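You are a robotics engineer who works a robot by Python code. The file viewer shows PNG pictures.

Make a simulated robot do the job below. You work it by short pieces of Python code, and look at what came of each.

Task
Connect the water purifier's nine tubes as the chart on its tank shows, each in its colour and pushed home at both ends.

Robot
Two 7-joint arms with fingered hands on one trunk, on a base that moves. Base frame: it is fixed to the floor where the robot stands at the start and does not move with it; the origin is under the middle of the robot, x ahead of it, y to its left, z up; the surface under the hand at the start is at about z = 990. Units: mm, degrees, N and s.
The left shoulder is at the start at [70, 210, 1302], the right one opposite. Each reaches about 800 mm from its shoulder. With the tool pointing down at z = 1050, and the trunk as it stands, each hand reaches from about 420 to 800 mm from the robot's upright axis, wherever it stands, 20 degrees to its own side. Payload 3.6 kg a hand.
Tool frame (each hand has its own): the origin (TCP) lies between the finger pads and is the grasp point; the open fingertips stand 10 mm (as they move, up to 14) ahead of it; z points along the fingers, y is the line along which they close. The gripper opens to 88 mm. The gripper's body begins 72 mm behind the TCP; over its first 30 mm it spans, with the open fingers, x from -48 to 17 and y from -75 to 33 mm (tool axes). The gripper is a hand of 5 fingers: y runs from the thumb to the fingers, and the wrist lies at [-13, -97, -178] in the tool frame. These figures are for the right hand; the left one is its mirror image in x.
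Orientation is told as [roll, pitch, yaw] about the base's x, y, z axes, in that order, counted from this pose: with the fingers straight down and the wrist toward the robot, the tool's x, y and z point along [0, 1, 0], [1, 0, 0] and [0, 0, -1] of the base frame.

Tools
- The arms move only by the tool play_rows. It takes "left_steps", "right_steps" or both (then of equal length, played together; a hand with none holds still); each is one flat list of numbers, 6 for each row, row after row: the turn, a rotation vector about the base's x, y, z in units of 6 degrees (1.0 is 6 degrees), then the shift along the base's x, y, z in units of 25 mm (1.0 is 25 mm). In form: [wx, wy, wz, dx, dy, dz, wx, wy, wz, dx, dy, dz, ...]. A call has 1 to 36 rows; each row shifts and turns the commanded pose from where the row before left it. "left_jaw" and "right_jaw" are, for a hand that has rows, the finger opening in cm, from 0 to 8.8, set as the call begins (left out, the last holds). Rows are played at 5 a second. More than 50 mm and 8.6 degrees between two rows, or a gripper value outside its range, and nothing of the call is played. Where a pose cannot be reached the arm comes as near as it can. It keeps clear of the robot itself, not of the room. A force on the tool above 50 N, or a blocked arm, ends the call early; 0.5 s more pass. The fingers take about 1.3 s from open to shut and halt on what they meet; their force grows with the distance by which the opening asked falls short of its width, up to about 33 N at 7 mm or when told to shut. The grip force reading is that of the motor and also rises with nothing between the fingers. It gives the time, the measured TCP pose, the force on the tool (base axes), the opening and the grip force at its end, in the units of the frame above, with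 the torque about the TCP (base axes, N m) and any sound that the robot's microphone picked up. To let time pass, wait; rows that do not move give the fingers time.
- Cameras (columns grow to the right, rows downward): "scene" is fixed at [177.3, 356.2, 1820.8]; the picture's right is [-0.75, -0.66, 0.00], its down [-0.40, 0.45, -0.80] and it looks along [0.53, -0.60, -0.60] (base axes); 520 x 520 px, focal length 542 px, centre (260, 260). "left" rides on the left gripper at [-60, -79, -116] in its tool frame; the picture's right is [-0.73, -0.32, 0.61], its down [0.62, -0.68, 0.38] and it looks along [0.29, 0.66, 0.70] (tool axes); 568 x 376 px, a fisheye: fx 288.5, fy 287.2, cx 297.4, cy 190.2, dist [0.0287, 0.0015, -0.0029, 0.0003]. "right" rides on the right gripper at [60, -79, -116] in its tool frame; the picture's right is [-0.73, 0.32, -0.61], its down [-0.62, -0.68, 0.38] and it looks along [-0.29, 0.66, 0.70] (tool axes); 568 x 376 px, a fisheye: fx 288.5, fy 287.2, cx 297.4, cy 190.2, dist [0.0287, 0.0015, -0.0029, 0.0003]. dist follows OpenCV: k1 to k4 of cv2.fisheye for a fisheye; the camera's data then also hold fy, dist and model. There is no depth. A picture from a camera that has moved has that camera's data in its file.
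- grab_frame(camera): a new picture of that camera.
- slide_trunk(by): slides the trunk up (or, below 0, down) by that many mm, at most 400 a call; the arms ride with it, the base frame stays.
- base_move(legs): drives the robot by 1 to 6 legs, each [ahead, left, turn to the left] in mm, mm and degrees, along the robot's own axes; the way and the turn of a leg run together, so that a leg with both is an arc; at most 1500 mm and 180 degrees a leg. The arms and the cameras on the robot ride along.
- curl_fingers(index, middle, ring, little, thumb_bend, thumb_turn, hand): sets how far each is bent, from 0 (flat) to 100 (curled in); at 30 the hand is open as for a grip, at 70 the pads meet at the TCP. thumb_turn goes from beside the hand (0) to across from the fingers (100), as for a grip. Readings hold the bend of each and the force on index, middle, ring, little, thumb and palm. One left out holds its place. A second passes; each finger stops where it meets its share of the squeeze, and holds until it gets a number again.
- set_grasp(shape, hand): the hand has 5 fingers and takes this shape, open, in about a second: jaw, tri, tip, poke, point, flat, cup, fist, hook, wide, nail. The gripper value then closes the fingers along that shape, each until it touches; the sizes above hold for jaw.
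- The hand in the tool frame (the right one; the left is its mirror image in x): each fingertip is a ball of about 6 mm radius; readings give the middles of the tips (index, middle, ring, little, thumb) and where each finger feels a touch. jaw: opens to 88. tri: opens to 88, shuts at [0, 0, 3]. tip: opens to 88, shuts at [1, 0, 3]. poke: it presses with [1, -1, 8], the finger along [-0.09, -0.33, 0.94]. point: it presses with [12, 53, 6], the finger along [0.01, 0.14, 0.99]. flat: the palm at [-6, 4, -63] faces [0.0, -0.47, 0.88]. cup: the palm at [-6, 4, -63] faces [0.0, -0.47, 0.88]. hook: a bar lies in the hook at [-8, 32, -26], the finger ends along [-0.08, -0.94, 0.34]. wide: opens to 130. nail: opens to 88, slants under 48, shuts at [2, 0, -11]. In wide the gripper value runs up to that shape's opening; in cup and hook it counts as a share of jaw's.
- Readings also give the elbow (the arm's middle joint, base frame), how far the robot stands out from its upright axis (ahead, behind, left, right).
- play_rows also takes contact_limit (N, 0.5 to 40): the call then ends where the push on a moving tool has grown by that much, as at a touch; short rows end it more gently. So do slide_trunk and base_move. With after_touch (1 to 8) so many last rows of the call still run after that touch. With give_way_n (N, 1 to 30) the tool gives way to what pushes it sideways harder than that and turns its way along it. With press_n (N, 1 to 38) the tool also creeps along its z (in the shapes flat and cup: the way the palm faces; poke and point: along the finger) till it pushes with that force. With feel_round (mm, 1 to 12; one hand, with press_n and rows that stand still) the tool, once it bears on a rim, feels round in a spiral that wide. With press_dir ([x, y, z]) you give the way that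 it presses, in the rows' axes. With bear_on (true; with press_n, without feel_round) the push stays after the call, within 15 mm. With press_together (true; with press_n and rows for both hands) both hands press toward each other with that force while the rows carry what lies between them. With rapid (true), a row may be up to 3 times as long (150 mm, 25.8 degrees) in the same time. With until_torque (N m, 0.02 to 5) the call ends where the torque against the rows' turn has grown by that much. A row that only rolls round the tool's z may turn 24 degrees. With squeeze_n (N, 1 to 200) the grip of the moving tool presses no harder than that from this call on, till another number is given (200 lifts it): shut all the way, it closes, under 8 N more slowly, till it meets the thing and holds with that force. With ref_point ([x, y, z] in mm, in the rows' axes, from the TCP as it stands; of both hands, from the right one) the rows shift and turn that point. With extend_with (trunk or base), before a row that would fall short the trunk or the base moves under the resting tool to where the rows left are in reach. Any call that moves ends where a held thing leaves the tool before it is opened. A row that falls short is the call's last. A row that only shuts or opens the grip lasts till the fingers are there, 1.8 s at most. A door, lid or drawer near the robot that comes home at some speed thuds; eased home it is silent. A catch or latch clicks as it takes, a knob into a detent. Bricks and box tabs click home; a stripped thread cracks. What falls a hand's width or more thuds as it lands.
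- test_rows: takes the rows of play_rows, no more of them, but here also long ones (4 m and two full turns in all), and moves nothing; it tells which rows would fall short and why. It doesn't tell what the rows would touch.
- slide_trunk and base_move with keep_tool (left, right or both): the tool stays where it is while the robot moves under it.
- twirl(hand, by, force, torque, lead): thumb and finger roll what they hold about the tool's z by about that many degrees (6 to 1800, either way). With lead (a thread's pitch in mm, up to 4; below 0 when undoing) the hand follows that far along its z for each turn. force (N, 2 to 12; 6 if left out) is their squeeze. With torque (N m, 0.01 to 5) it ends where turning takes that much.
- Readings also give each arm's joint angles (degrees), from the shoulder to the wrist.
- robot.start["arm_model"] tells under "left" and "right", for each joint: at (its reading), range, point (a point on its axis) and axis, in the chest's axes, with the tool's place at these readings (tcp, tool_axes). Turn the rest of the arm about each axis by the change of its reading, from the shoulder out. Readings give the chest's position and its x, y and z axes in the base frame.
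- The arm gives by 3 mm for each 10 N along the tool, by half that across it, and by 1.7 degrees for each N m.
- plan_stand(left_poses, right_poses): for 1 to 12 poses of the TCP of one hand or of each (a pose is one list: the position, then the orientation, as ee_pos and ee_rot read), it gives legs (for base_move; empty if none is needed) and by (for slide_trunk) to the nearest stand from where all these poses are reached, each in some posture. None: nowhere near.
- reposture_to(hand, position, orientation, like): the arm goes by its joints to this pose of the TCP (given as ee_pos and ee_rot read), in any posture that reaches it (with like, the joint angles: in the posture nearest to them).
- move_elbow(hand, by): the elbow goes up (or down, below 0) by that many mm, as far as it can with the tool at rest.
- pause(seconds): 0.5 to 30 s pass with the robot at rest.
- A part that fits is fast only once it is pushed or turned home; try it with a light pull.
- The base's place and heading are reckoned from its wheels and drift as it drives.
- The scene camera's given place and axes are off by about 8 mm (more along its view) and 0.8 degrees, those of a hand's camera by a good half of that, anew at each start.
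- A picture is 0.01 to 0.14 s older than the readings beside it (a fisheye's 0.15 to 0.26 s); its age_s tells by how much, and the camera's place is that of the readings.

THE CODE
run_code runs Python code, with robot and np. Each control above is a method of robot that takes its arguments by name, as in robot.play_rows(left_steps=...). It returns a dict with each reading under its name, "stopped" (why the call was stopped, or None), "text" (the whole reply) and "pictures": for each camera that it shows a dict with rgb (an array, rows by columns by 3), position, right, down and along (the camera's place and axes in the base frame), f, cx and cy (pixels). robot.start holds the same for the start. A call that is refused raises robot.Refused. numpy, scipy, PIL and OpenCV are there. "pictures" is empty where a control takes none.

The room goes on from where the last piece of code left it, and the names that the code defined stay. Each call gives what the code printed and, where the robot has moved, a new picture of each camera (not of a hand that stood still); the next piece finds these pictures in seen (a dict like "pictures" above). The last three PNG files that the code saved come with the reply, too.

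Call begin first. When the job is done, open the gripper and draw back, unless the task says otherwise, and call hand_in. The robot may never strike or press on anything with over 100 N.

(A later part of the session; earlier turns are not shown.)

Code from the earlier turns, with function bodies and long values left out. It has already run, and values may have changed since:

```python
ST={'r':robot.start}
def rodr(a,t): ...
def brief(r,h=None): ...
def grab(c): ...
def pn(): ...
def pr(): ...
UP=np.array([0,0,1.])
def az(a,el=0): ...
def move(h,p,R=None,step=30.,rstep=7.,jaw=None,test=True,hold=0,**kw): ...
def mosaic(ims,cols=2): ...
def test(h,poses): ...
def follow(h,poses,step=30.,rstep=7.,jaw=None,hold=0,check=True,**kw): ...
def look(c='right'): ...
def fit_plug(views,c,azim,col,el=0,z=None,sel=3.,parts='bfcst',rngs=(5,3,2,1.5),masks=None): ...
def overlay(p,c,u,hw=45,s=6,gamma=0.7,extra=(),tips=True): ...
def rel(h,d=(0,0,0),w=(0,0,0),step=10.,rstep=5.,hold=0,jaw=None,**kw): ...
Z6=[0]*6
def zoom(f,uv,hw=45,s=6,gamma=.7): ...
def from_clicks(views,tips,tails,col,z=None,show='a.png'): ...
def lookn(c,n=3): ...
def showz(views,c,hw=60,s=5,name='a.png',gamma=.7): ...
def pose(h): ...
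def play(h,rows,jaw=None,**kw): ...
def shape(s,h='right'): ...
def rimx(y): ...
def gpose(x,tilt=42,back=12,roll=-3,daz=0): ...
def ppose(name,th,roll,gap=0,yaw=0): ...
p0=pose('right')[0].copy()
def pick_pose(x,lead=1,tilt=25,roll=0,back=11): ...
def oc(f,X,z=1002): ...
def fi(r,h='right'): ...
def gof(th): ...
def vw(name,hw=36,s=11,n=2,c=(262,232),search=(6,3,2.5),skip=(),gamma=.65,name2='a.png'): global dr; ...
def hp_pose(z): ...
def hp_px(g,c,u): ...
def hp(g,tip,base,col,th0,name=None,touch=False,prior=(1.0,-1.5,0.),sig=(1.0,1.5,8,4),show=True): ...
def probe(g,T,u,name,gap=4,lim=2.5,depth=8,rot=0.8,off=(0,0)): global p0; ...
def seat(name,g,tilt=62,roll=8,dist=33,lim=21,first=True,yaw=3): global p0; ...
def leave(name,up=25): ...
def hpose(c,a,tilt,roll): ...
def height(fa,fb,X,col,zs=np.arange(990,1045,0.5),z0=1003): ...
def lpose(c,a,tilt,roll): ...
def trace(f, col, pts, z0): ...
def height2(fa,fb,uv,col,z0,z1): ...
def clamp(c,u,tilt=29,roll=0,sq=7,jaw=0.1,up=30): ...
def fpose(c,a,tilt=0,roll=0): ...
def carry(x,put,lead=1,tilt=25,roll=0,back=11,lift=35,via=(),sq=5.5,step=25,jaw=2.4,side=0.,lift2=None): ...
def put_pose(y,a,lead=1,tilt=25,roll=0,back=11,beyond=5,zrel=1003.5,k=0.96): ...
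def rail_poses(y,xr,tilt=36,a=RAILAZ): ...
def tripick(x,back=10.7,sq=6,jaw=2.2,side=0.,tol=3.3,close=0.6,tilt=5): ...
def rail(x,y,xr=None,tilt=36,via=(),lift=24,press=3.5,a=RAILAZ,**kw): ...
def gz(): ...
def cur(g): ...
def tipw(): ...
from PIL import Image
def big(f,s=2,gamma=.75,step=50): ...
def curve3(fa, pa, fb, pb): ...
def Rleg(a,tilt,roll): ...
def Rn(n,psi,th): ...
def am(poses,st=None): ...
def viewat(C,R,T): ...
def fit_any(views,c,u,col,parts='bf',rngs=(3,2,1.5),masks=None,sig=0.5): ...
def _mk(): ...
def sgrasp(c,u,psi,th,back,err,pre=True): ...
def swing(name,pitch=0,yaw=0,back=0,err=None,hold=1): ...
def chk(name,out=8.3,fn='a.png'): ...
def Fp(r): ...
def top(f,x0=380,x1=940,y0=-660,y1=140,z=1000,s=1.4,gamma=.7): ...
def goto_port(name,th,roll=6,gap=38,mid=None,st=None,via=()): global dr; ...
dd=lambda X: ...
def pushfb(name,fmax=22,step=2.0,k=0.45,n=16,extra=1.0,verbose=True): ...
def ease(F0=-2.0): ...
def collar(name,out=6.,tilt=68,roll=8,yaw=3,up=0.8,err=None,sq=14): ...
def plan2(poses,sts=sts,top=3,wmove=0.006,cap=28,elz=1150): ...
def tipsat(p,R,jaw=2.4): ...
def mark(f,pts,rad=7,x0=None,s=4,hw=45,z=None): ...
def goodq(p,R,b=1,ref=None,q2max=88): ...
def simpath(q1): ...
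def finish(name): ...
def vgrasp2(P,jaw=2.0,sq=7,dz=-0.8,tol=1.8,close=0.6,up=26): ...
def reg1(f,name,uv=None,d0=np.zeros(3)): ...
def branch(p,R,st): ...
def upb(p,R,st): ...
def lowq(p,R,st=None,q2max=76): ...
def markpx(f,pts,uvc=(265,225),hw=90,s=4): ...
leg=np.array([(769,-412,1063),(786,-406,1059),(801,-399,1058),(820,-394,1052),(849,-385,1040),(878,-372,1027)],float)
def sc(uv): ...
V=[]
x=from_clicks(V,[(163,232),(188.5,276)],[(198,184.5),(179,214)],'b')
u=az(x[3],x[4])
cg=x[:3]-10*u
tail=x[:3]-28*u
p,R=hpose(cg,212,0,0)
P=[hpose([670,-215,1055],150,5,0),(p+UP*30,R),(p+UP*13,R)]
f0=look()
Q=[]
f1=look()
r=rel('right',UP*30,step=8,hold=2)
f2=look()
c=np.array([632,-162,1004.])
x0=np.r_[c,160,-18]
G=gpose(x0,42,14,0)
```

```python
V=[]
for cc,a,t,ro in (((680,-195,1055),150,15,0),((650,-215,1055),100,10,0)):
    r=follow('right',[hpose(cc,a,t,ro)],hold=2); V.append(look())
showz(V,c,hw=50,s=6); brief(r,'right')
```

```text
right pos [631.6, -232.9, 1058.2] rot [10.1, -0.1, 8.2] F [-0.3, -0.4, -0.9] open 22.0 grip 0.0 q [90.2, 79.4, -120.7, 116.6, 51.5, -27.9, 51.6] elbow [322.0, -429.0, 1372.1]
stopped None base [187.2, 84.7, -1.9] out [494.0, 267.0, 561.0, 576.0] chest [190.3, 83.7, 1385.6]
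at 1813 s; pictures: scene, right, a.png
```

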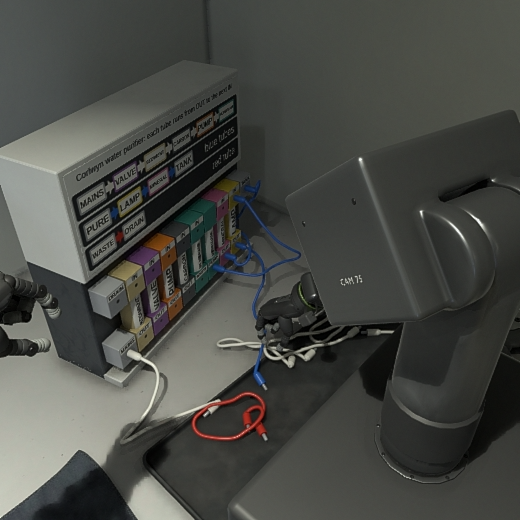

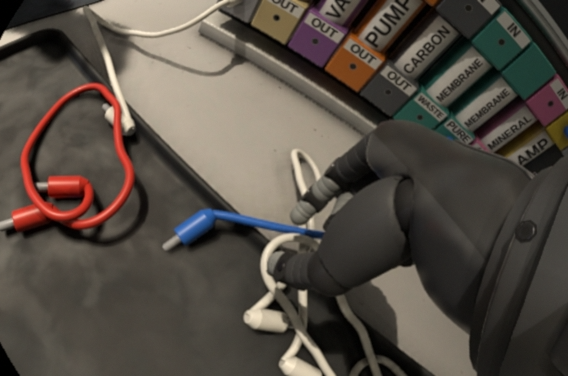

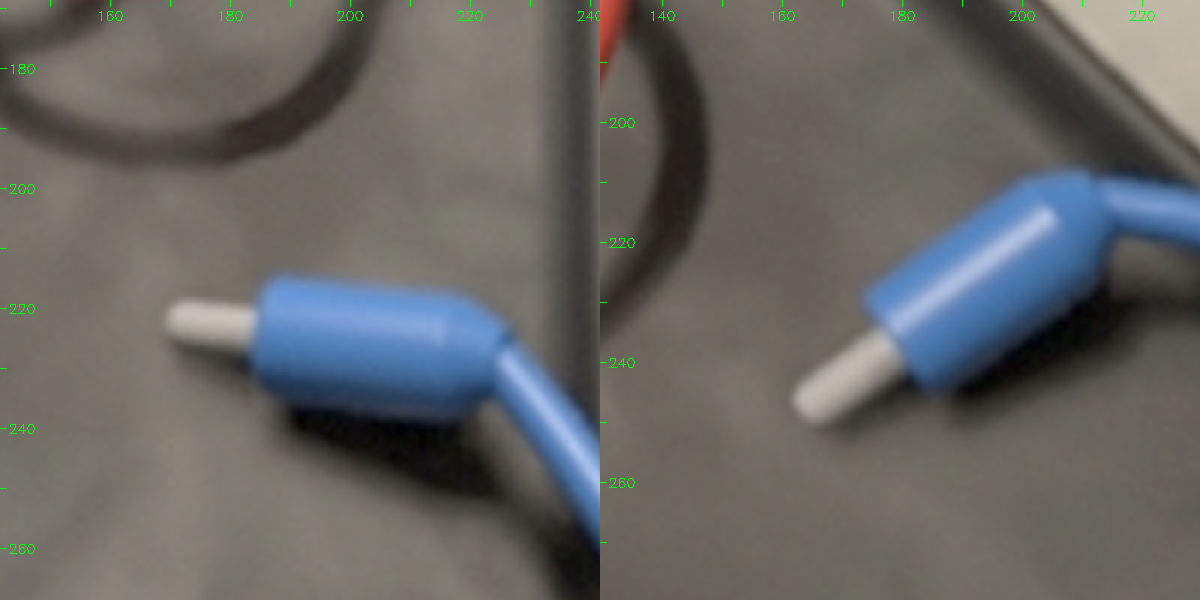

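```python
x=from_clicks(V,[(169.5,222),(163,248)],[(226,229),(213.5,212.5)],'b')
G=gpose(x,42,14,0); T=tipsat(*G,jaw=2.2); print(np.round(T,1),rimx(-160))
Image.fromarray(mark(V[0],T,z=1006)).save('b.png')
MID=[(G[0]+UP*45+[8,-6,0],G[1]),hpose([690,-220,1100],120,28,0),hpose([745,-280,1150],70,36,3),hpose([800,-345,1190],30,42,6)]
am(MID+[ppose('U7',42,6,38)])
print(test('right',[(G[0]+UP*25,G[1]),G]+MID+[ppose('U7',42,6,38),ppose('U7',42,6,-5)]))
```

```text
len 41.3 plug [ 629.1 -163.2  999.   166.3  -18.7] [47, 47] 0.3
[[ 639.9 -147.8 1006.2]
 [ 652.4 -150.9 1000.7]
 [ 637.9 -183.3 1003.5]] 669.6
[ 651. -173. 1051.] (20, [89, 53, -124, 77, -31, 61, 106], [470, -349, 1368]) (18, [85, 54, -117, 77, 144, -63, -71], [464, -354, 1356])
[ 691. -221. 1103.] (27, [94, 70, -120, 88, -36, 40, 143], [395, -400, 1381]) (33, [74, 72, -94, 88, 131, -45, -29], [383, -403, 1351])
[ 745. -282. 1152.] (41, [78, 80, -93, 97, -91, 28, -131], [344, -418, 1368]) (47, [78, 80, -93, 97, 89, -28, 49], [344, -418, 1368])
[ 798. -346. 1192.] (33, [98, 75, -111, 96, -131, 42, -60], [370, -410, 1392]) (37, [84, 76, -94, 96, 49, -44, 117], [366, -411, 1374])
[ 864. -370. 1191.] (31, [96, 60, -110, 79, -132, 50, -45], [441, -373, 1394]) (31, [96, 60, -110, 79, 48, -50, 135], [441, -373, 1394])
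True
at 1813 s; pictures: scene, a.png, b.png
```

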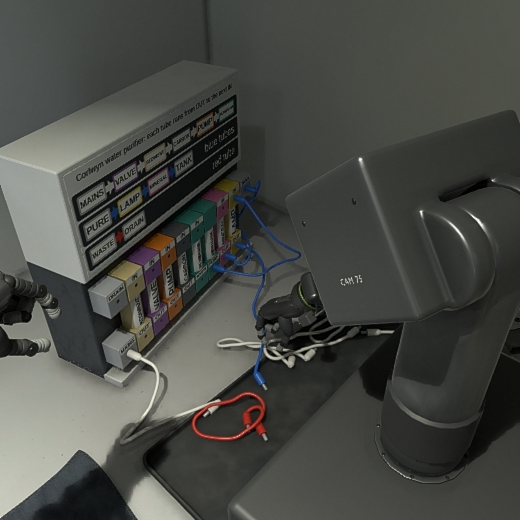

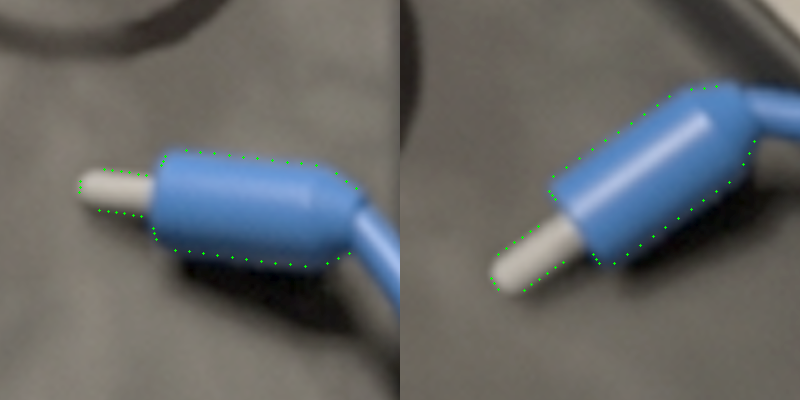

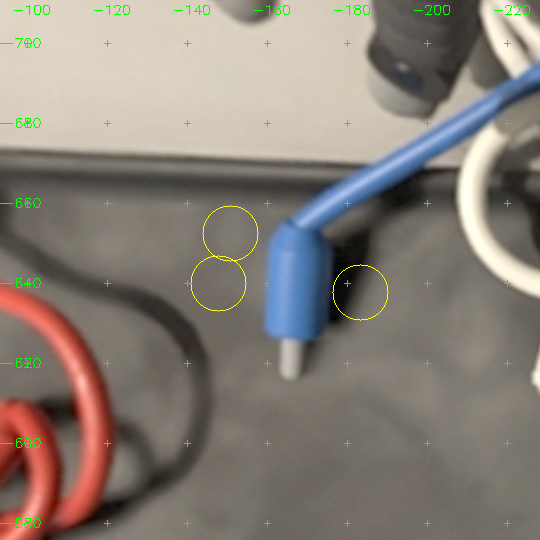

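```python
x,n,e=fit_plug(V,x[:3]+[0,0,2],x[3],'b',el=-20,z=(1002,0.3),sel=10.,rngs=(2.5,2,1.5)); print(x.round(1),n,e)
G=gpose(x,42,13.5,0); print(np.round(tipsat(*G,jaw=2.2),1))
play('right',[Z6],squeeze_n=200); shape('tri')
r=follow('right',[(G[0]+UP*35,G[1])],hold=2,jaw=2.2); r=move('right',G[0]+UP*13,G[1],hold=1,test=False); f0=look()
r=move('right',G[0]-UP*1.3,G[1],step=2,contact_limit=2,test=False); fi(r); print((pose('right')[0]-G[0]).round(1)); f1=look(); brief(r,'right')
Image.fromarray(mosaic([overlay(v,x[:3],az(x[3],x[4]),hw=42,s=7) for v in (f0,f1)],2)).save('a.png')
```

```text
[ 628.4 -164.  1001.8  167.8  -13.7] [47, 47] 0.3654586747169387
[[ 638.9 -148.3 1008.3]
 [ 651.  -150.9 1001.7]
 [ 637.6 -183.8 1005. ]]
t 1819.7 open 20.5 ff [0.0, 0.9, 0.0] tips [[8.4, 16.9, 4.9], [-6.6, 15.9, 3.3], [-0.1, -17.9, 3.4]] F [0.3, -0.2, 1.1] touch [[-11.3, 15.7, 9.5]] stopped in row 8 (right h
[-0.4 -0.2  0.9]
right pos [624.9, -184.9, 1008.5] rot [28.5, 0.0, 75.8] F [0.3, -0.2, 1.1] open 20.5 grip 0.1 q [71.8, 50.3, -105.3, 69.0, 139.2, -68.2, -71.3] elbow [445.8, -353.5, 1311.1]
stopped stopped in row 8 (right hand): the force on the tool changed by as much as was asked; the commanded pose now lies on the row's line, as far along as the tool got base [187.2, 84.7, -1.9] out [569.0, 267.0, 562.0, 497.0] chest [191.8, 84.8, 1387.8]
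at 1820 s; pictures: scene, right, a.png
```

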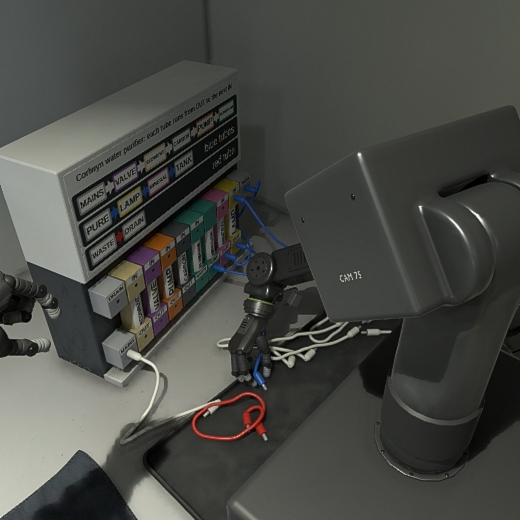

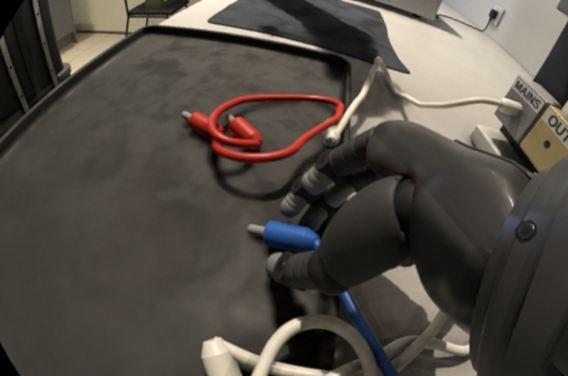

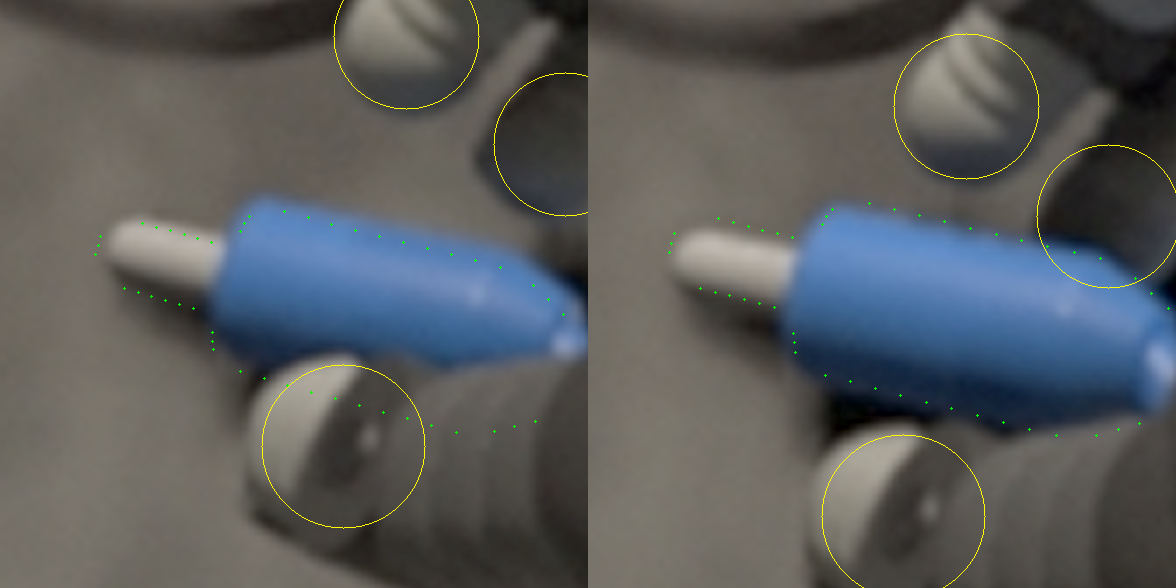

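```python
p,R=pose('right'); u=az(x[3],x[4]); pm=p+R@np.array([-6.6,13,3.3]); dR=rodr(u,np.radians(-5))
R2=dR@R; p2=pm+dR@(p-pm)+UP*0.3; print(np.round(tipsat(p2,R2,1.3),1))
r=move('right',p2,R2,step=2,rstep=2.5,test=False,hold=1)
r=play('right',[Z6]*7,jaw=0.6,squeeze_n=7); fi(r); f1=look()
r=rel('right',UP*25+[3,-3,0],step=6,hold=1); fi(r); f2=look()
Image.fromarray(mosaic([zoom(v,(280,235),45,6,.65) for v in (f1,f2)],2)).save('a.png')
```

```text
[[ 637.4 -153.7 1009.5]
 [ 649.6 -155.5 1002.8]
 [ 638.6 -180.  1003.9]]
t 1822.9 open 9.6 ff [3.7, 1.2, 4.7] tips [[7.9, 9.7, 2.9], [-6.9, 11.8, 2.8], [-0.5, -11.5, 1.8]] F [-0.03, 0.36, 0.36] touch [[5.7, 6.8, 4.3], [-6.2, 7.0, 1.0], [0.1, -6.5, 1.9]] 
t 1824.3 open 9.6 ff [3.6, 1.1, 4.6] tips [[7.9, 9.7, 2.9], [-6.9, 11.8, 2.8], [-0.5, -11.5, 1.8]] F [-0.2, 0.3, -0.1] touch [[5.9, 6.9, 4.0], [-6.4, 7.0, 1.4], [1.1, -6.7, 1.3]]
at 1824 s; pictures: scene, right, a.png
```

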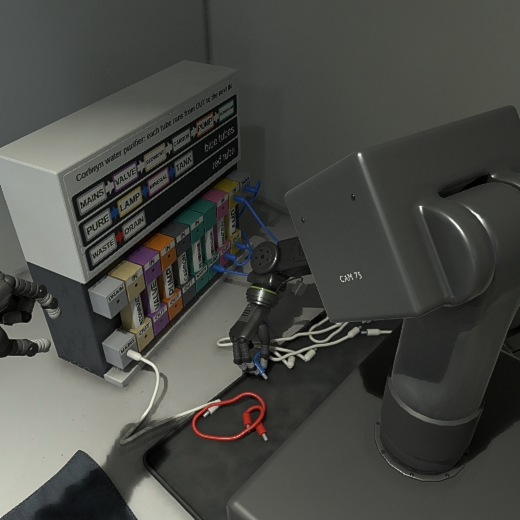

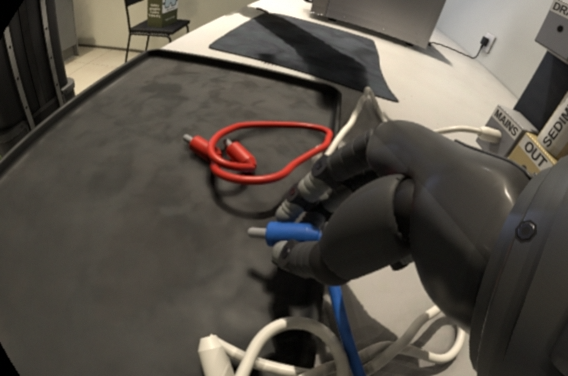

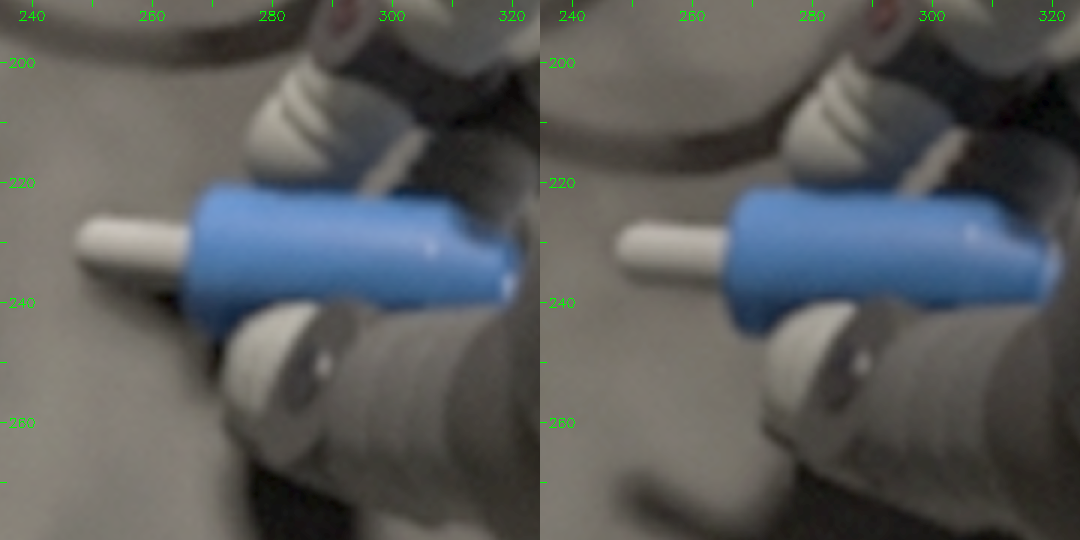

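```python
p,R=pose('right')
MID=[(p+UP*20+[8,-8,0],R),hpose([695,-225,1100],120,30,0),hpose([745,-280,1150],70,38,3),hpose([800,-345,1190],30,44,6)]
g=goto_port('U7',45,mid=MID)
```

```text
t 1830.0 open 9.0 ff [3.5, 1.5, 4.7] tips [[7.9, 9.7, 2.9], [-6.5, 11.3, 2.4], [-0.5, -11.5, 1.8]] F [-0.4, -0.3, -1.0] touch [[6.1, 6.1, 3.5], [-6.1, 8.3, 0.9], [1.1, -5.8, 2.7]] 
t 1831.8 open 9.0 ff [3.5, 1.6, 4.6] tips [[7.9, 9.7, 2.9], [-6.5, 11.3, 2.4], [-0.5, -11.5, 1.8]] F [-0.17, -0.49, -0.16] touch [[5.9, 6.3, 4.1], [-5.8, 8.4, 0.6], [1.2, -6.2, 3.0]] 
right pos [838.5, -395.4, 1193.7] rot [44.7, 5.7, -79.1] F [-0.4, -0.5, 0.0] open 9.0 grip 4.6 q [89.5, 62.6, -101.9, 82.1, 41.4, -51.8, 137.3] elbow [408.0, -394.1, 1381.9]
stopped None base [187.2, 84.7, -1.9] out [687.0, 267.0, 561.0, 535.0] chest [192.2, 83.4, 1388.7]
register: too few 1
hole px [213.3 219. ]
at 1832 s; pictures: scene, right, a.png
```

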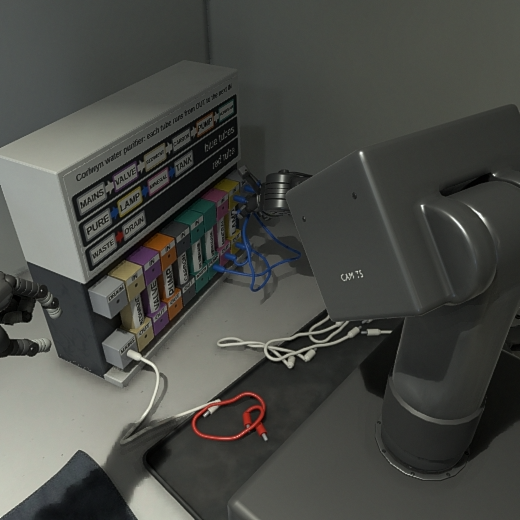

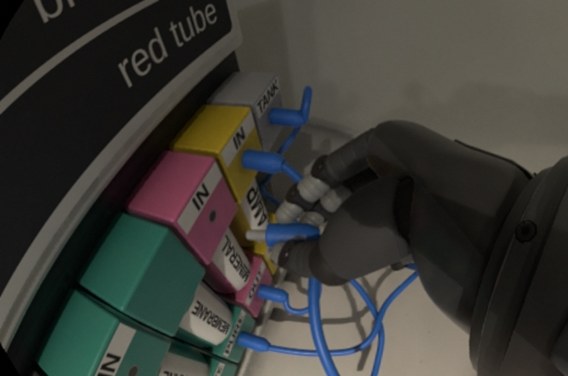

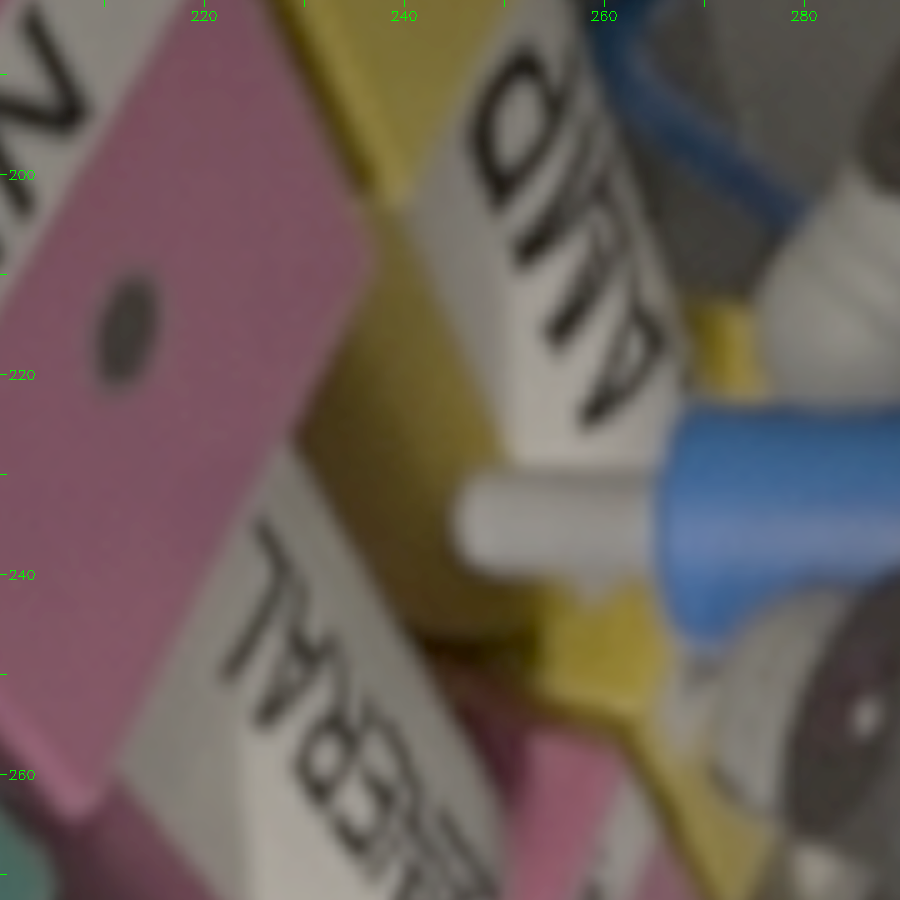

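```python
g,dr=reg1(g,'U7',uv=np.array([212.3,215.6]))
T,u=hp(g,np.array([245.0,234.7]),np.array([265.6,234.6]),'b',47,'U7',sig=(1.2,1.5,8,8))
```

```text
reg1 [-1.21  1.12 -1.38]
front,ey,ev,th,yaw [ 14.1   2.3  -2.3  43.4 -15. ] cost 2.7 nE 9 apex [245.1 234.5] base [265.5 235.1]
tip rel port (n,r,up): [-25.09  -6.08  -1.23] axis az/el err [14.9  2.7]
at 1832 s; pictures: b.png
```

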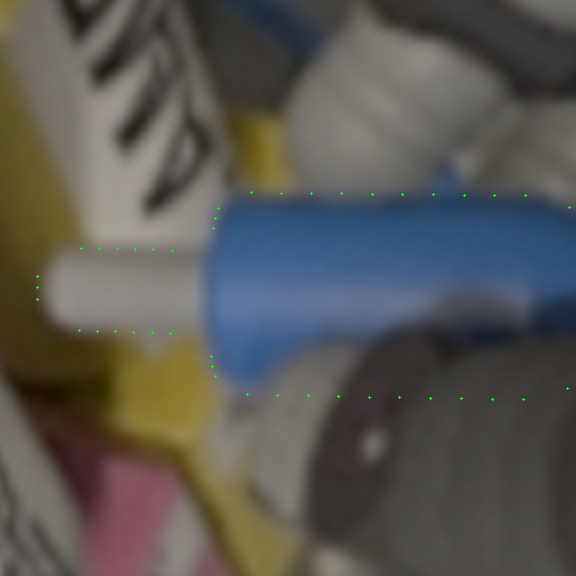

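```python
g=probe(g,T,u,'U7',rot=.8); print('adv',round((pose('right')[0]-p0)@pn(),1)); brief(ST['r'],'right')
```

```text
adv 5.5 F(n,r,z) [-1.6 -0.   0.3] ff [3.6, 2.3, 0.0, 0.0, 6.3, 0.0] stop 
t 1836.3 open 9.6 ff [3.6, 2.3, 6.3] tips [[8.1, 9.5, 2.9], [-8.1, 11.0, 2.8], [-0.2, -9.8, 1.5]] F [-1.6, -0.3, 0.3] touch [[5.7, 6.0, 4.6], [-7.2, 8.1, 1.2], [1.2, -6.9, 2.9]] stopped in row 12 (right 
register: too few 0
hole px [255.5 232.8]
adv 5.5
right pos [869.0, -388.7, 1193.2] rot [42.5, 5.6, -91.2] F [-1.6, -0.3, 0.3] open 9.6 grip 6.9 q [90.8, 51.4, -103.2, 71.1, 44.0, -62.2, 143.5] elbow [455.2, -358.6, 1383.8]
stopped stopped in row 12 (right hand): the force on the tool changed by as much as was asked; the commanded pose now lies on the row's line, as far along as the tool got base [187.2, 84.7, -1.9] out [715.0, 267.0, 562.0, 500.0] chest [191.1, 83.3, 1387.9]
at 1836 s; pictures: scene, right, a.png
```

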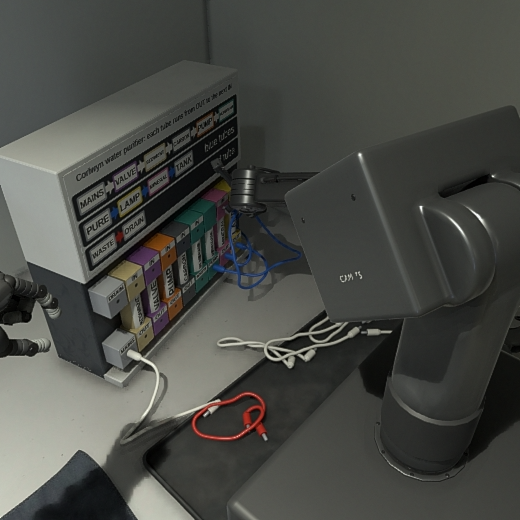

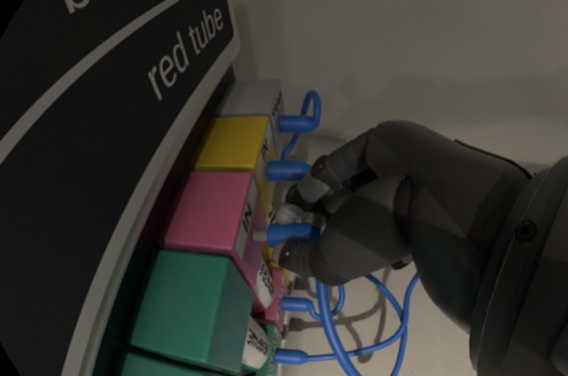

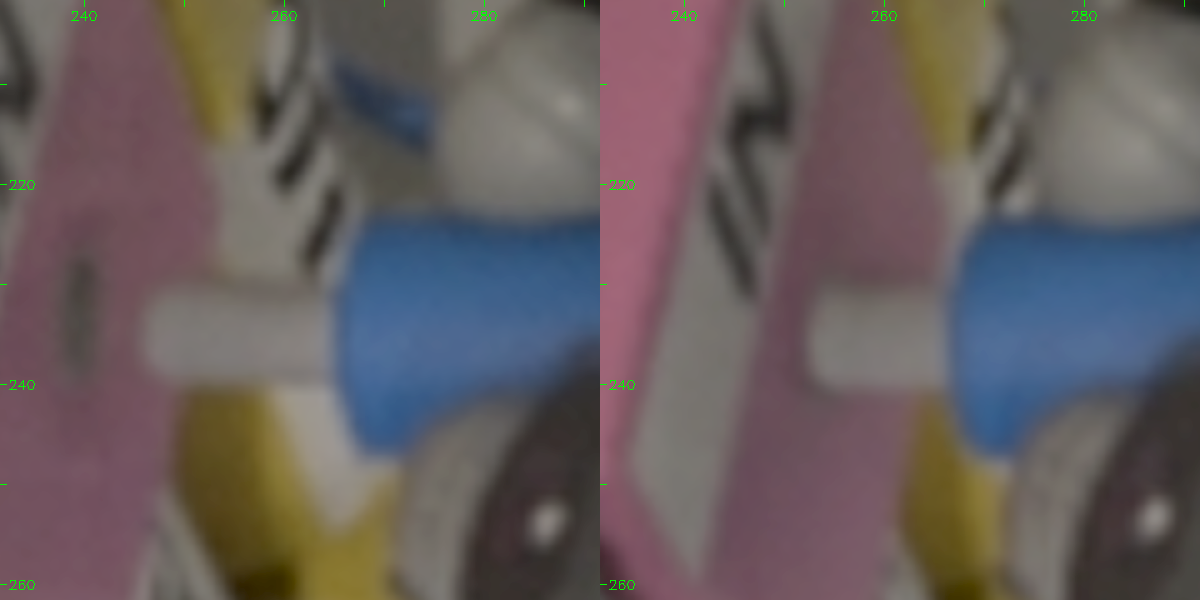

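```python
r=play('right',[Z6]*4,jaw=0.2,squeeze_n=17); fi(r)
ok=pushfb('U7',fmax=16,n=10); g=chk('U7',out=0 if ok else 8.3)
```

```text
t 1837.2 open 7.5 ff [7.4, 4.7, 11.2] tips [[6.6, 8.7, 4.3], [-8.1, 11.0, 2.8], [-0.2, -9.8, 1.5]] F [-1.48, 0.36, -0.12] touch [[6.0, 5.8, 4.3], [-6.6, 8.2, 0.5], [1.5, -5.2, 2.7]] 
([1.5, 0.3, 1.0], [-2.4, -0.1, 0.8])
([2.5, 0.3, 1.8], [-4.8, 0.5, 0.4])
([3.7, 0.9, 2.4], [-8.1, -0.5, 0.4])
([5.2, 0.5, 2.7], [-10.9, -1.0, 1.5])
([2.6, 1.2, 3.6], [-14.9, -1.1, 0.4])
([3.8, 1.1, 3.8], [-16.5, -0.8, 0.5])
t 1844.2 open 7.8 ff [10.8, 10.8, 19.2] tips [[6.6, 8.2, 2.6], [-7.9, 11.4, 2.5], [-1.6, -9.2, 1.5]] F [-16.4, -2.33, 0.46] touch [[5.5, 5.5, 4.6], [-6.0, 7.6, 0.4], [-1.6, -6.2, 2.4]] 
NO SNAP U7
at 1844 s; pictures: scene, right, left, a.png
```

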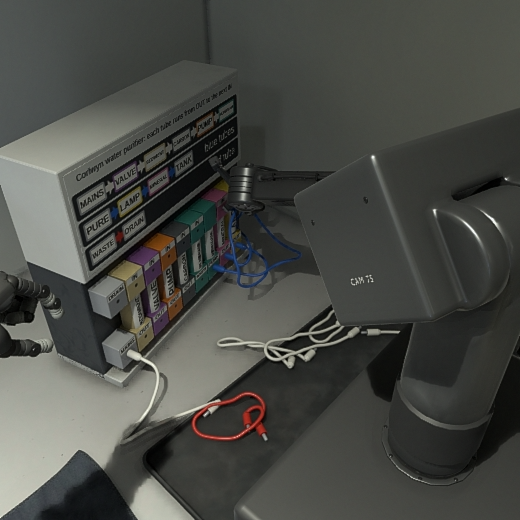

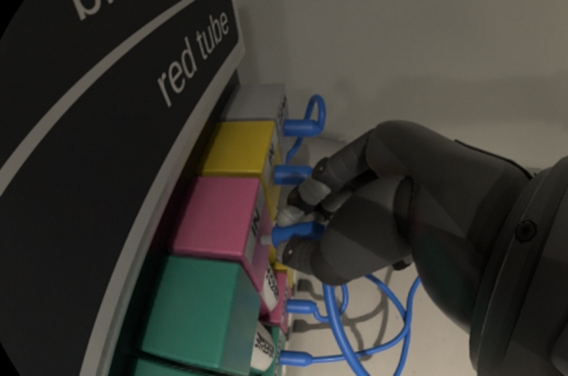

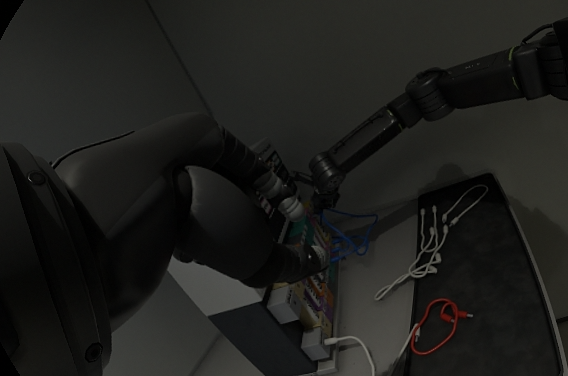

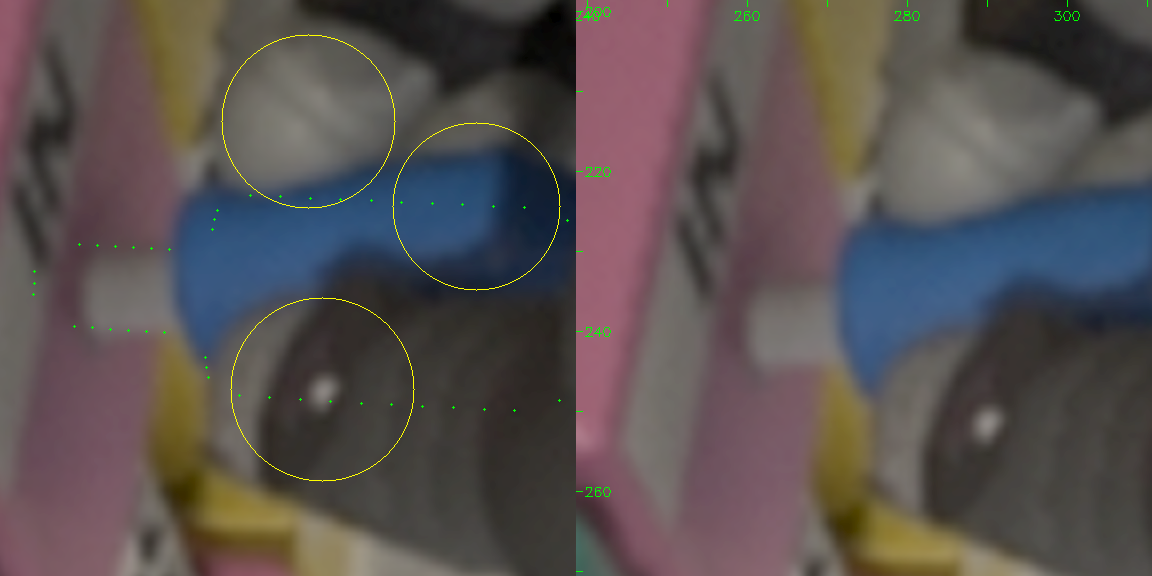

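```python
ease(-4.0)
r=rel('right',-UP*2.5-pr()*0.7,step=1,hold=3); print(Fp(r)); fi(r); g=chk('U7',out=6.5)
```

```text
eased [-0.3  0.9  2.1]
[ 0.2 -0.2  0.2]
t 1851.1 open 28.9 ff [0.0, 0.0, 0.0] tips [[6.7, 19.5, 2.4], [-6.6, 20.0, 2.6], [0.0, -20.7, 2.4]] F [0.19, 0.23, 0.25] touch []
at 1851 s; pictures: scene, right, left, a.png
```

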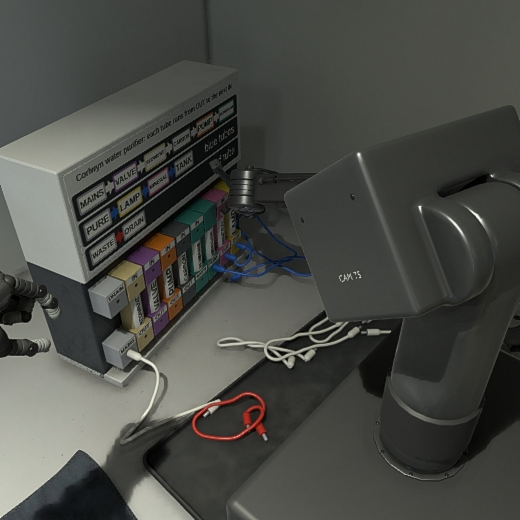

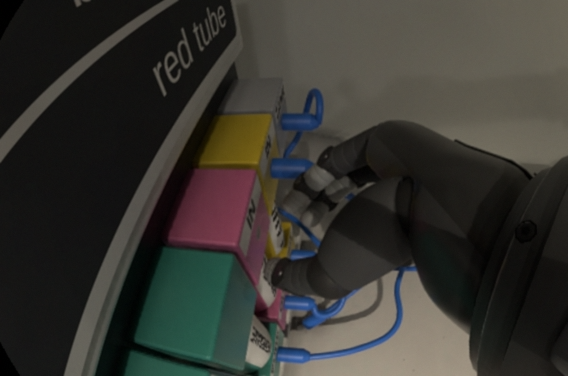

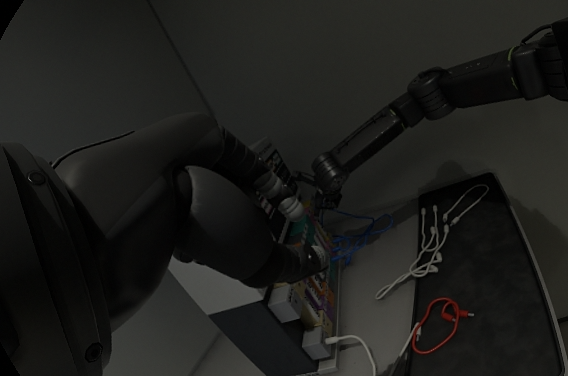

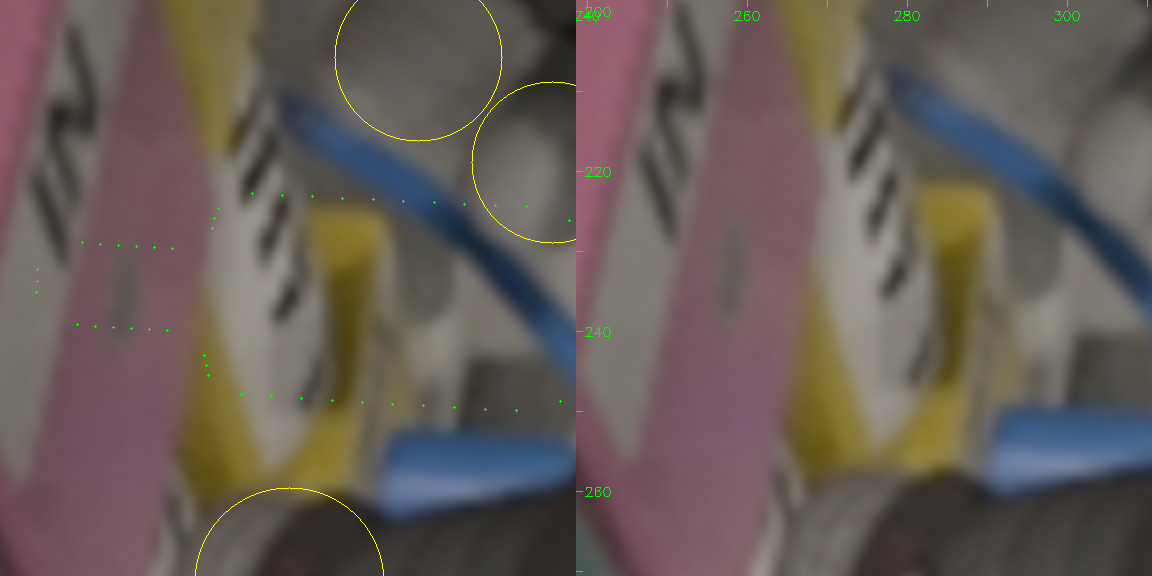

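```python
def relax(F0=-3.0):
    for i in range(5):
        F=Fp(play('right',[Z6]*2))
        if F[0]>F0: break
        rel('right',pn()*max((F[0]-F0*0.6)*0.3,-3),step=3,hold=1)
    print('relaxed',F)
r=rel('right',-pn()*45+UP*10+[0,10,0],step=10)
r=follow('right',[hpose([790,-340,1170],20,35,0)],hold=2); fa=lookn('right',2)
r=follow('right',[hpose([740,-330,1120],35,40,-10)],hold=2); fb=lookn('right',2); fs=grab('scene')
Image.fromarray(big(fa)).save('a.png'); Image.fromarray(big(fb)).save('b.png'); Image.fromarray(zoom(fs,(250,250),70,6,.6)).save('c.png')
```

```text
at 1855 s; pictures: scene, right, a.png, b.png, c.png
```

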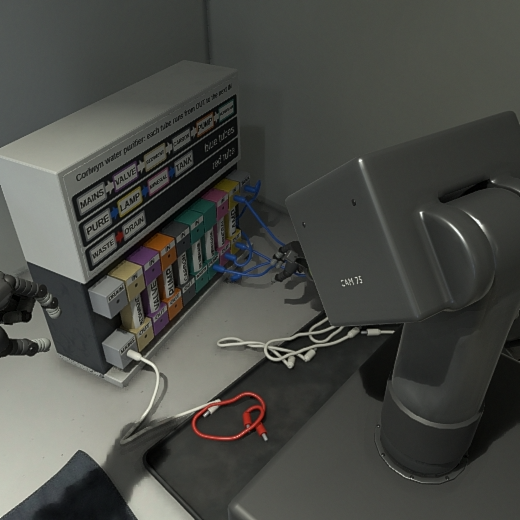

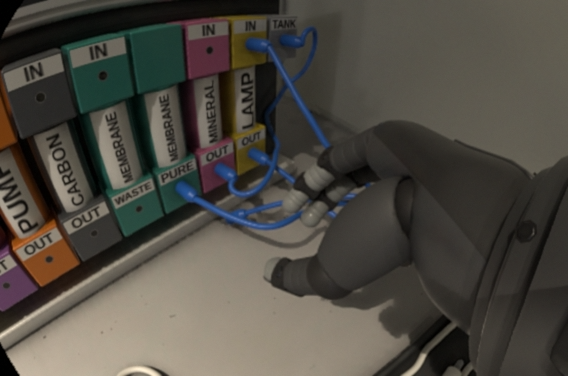

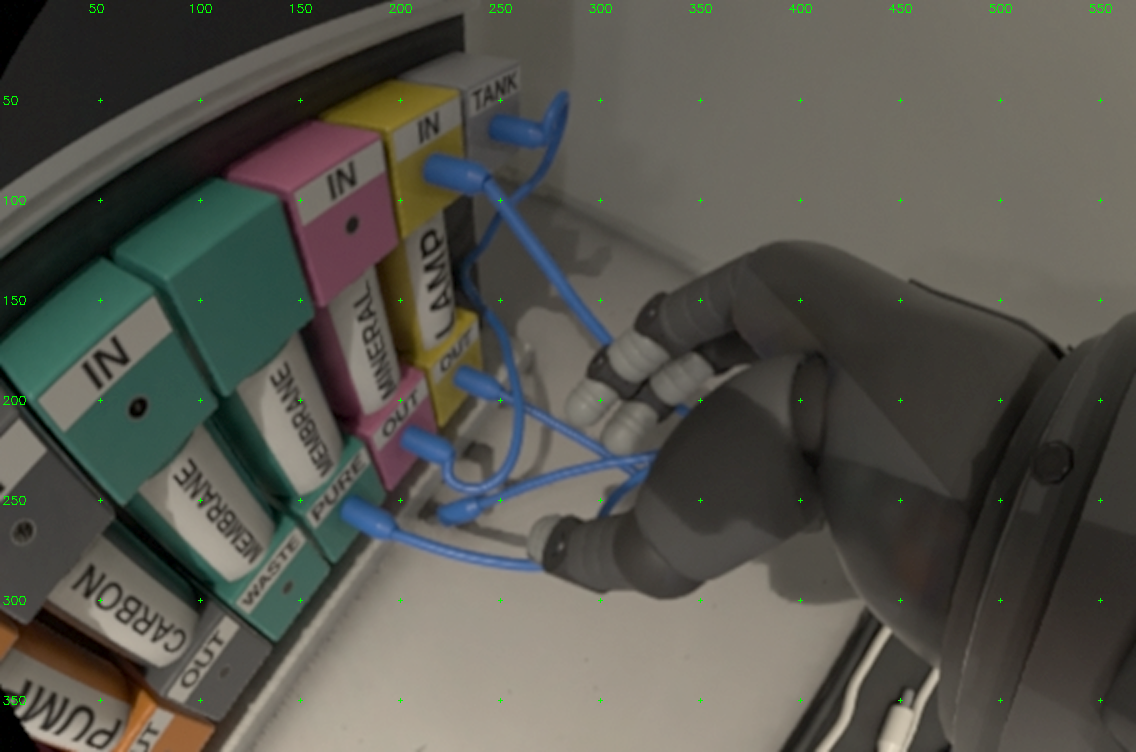

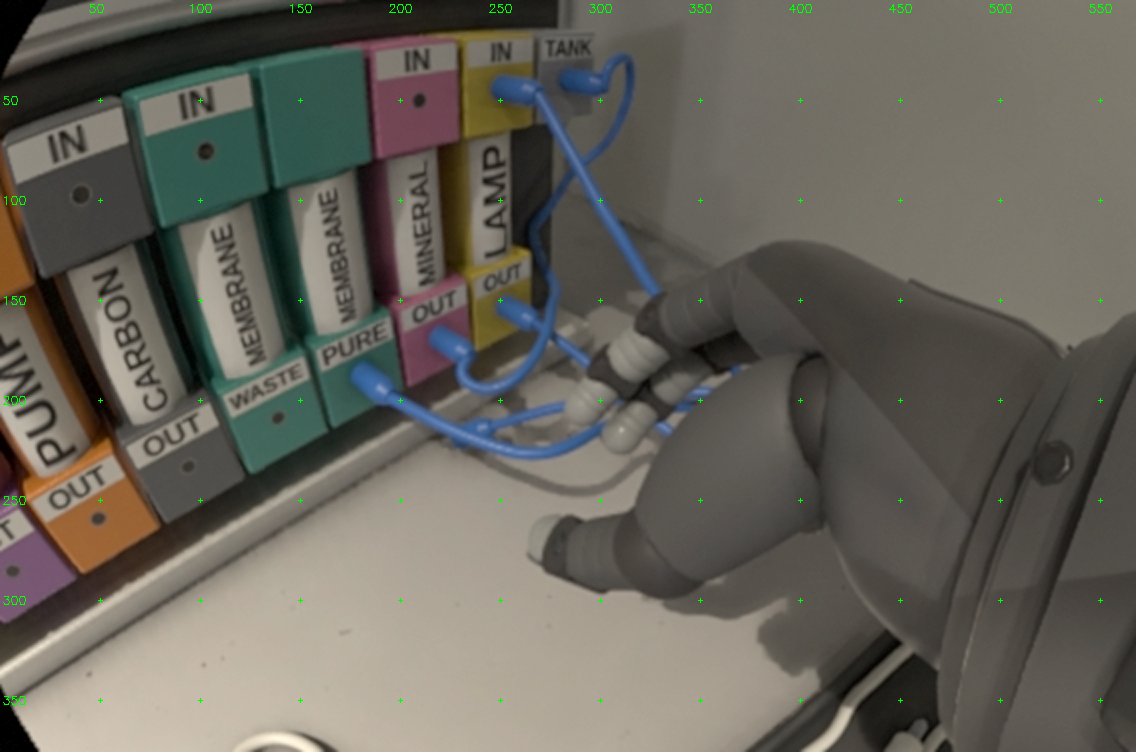

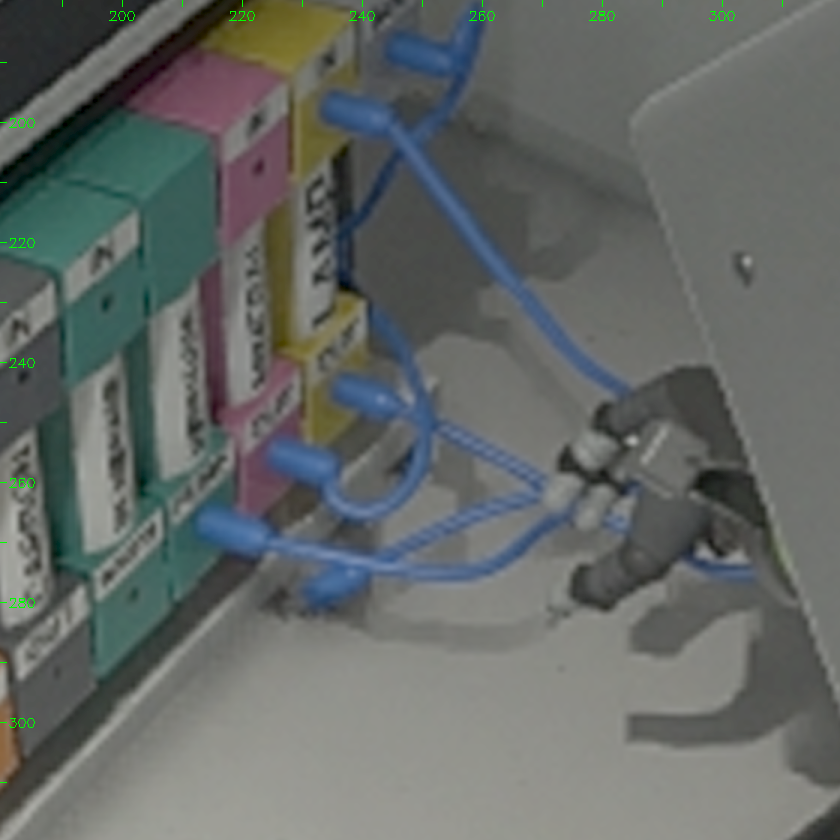

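```python
r=follow('right',[hpose([700,-380,1125],25,35,-10)],hold=1); play('right',[Z6],squeeze_n=200); shape('tip'); r=play('right',[Z6]*3,jaw=2.2); fb=lookn('right',2)
C=np.array([774,-412,1055.])
r=follow('right',[hpose(C+UP*45,5,0,0)],step=15,hold=2,jaw=2.2); brief(r,'right')
fa=lookn('right',2)
Image.fromarray(mosaic([markpx(v,list(leg),uvc=(230,220),hw=110,s=3) for v in (fa,fb)],2)).save('a.png')
```

```text
right pos [749.6, -434.1, 1102.0] rot [0.0, 0.2, -87.0] F [-0.3, -0.2, -0.5] open 19.2 grip 0.0 q [90.5, 52.4, -111.9, 67.1, 61.8, -78.8, 108.3] elbow [451.4, -360.4, 1376.2]
stopped None base [187.2, 84.7, -1.9] out [647.0, 267.0, 561.0, 535.0] chest [192.1, 83.5, 1384.5]
at 1862 s; pictures: scene, right, a.png
```

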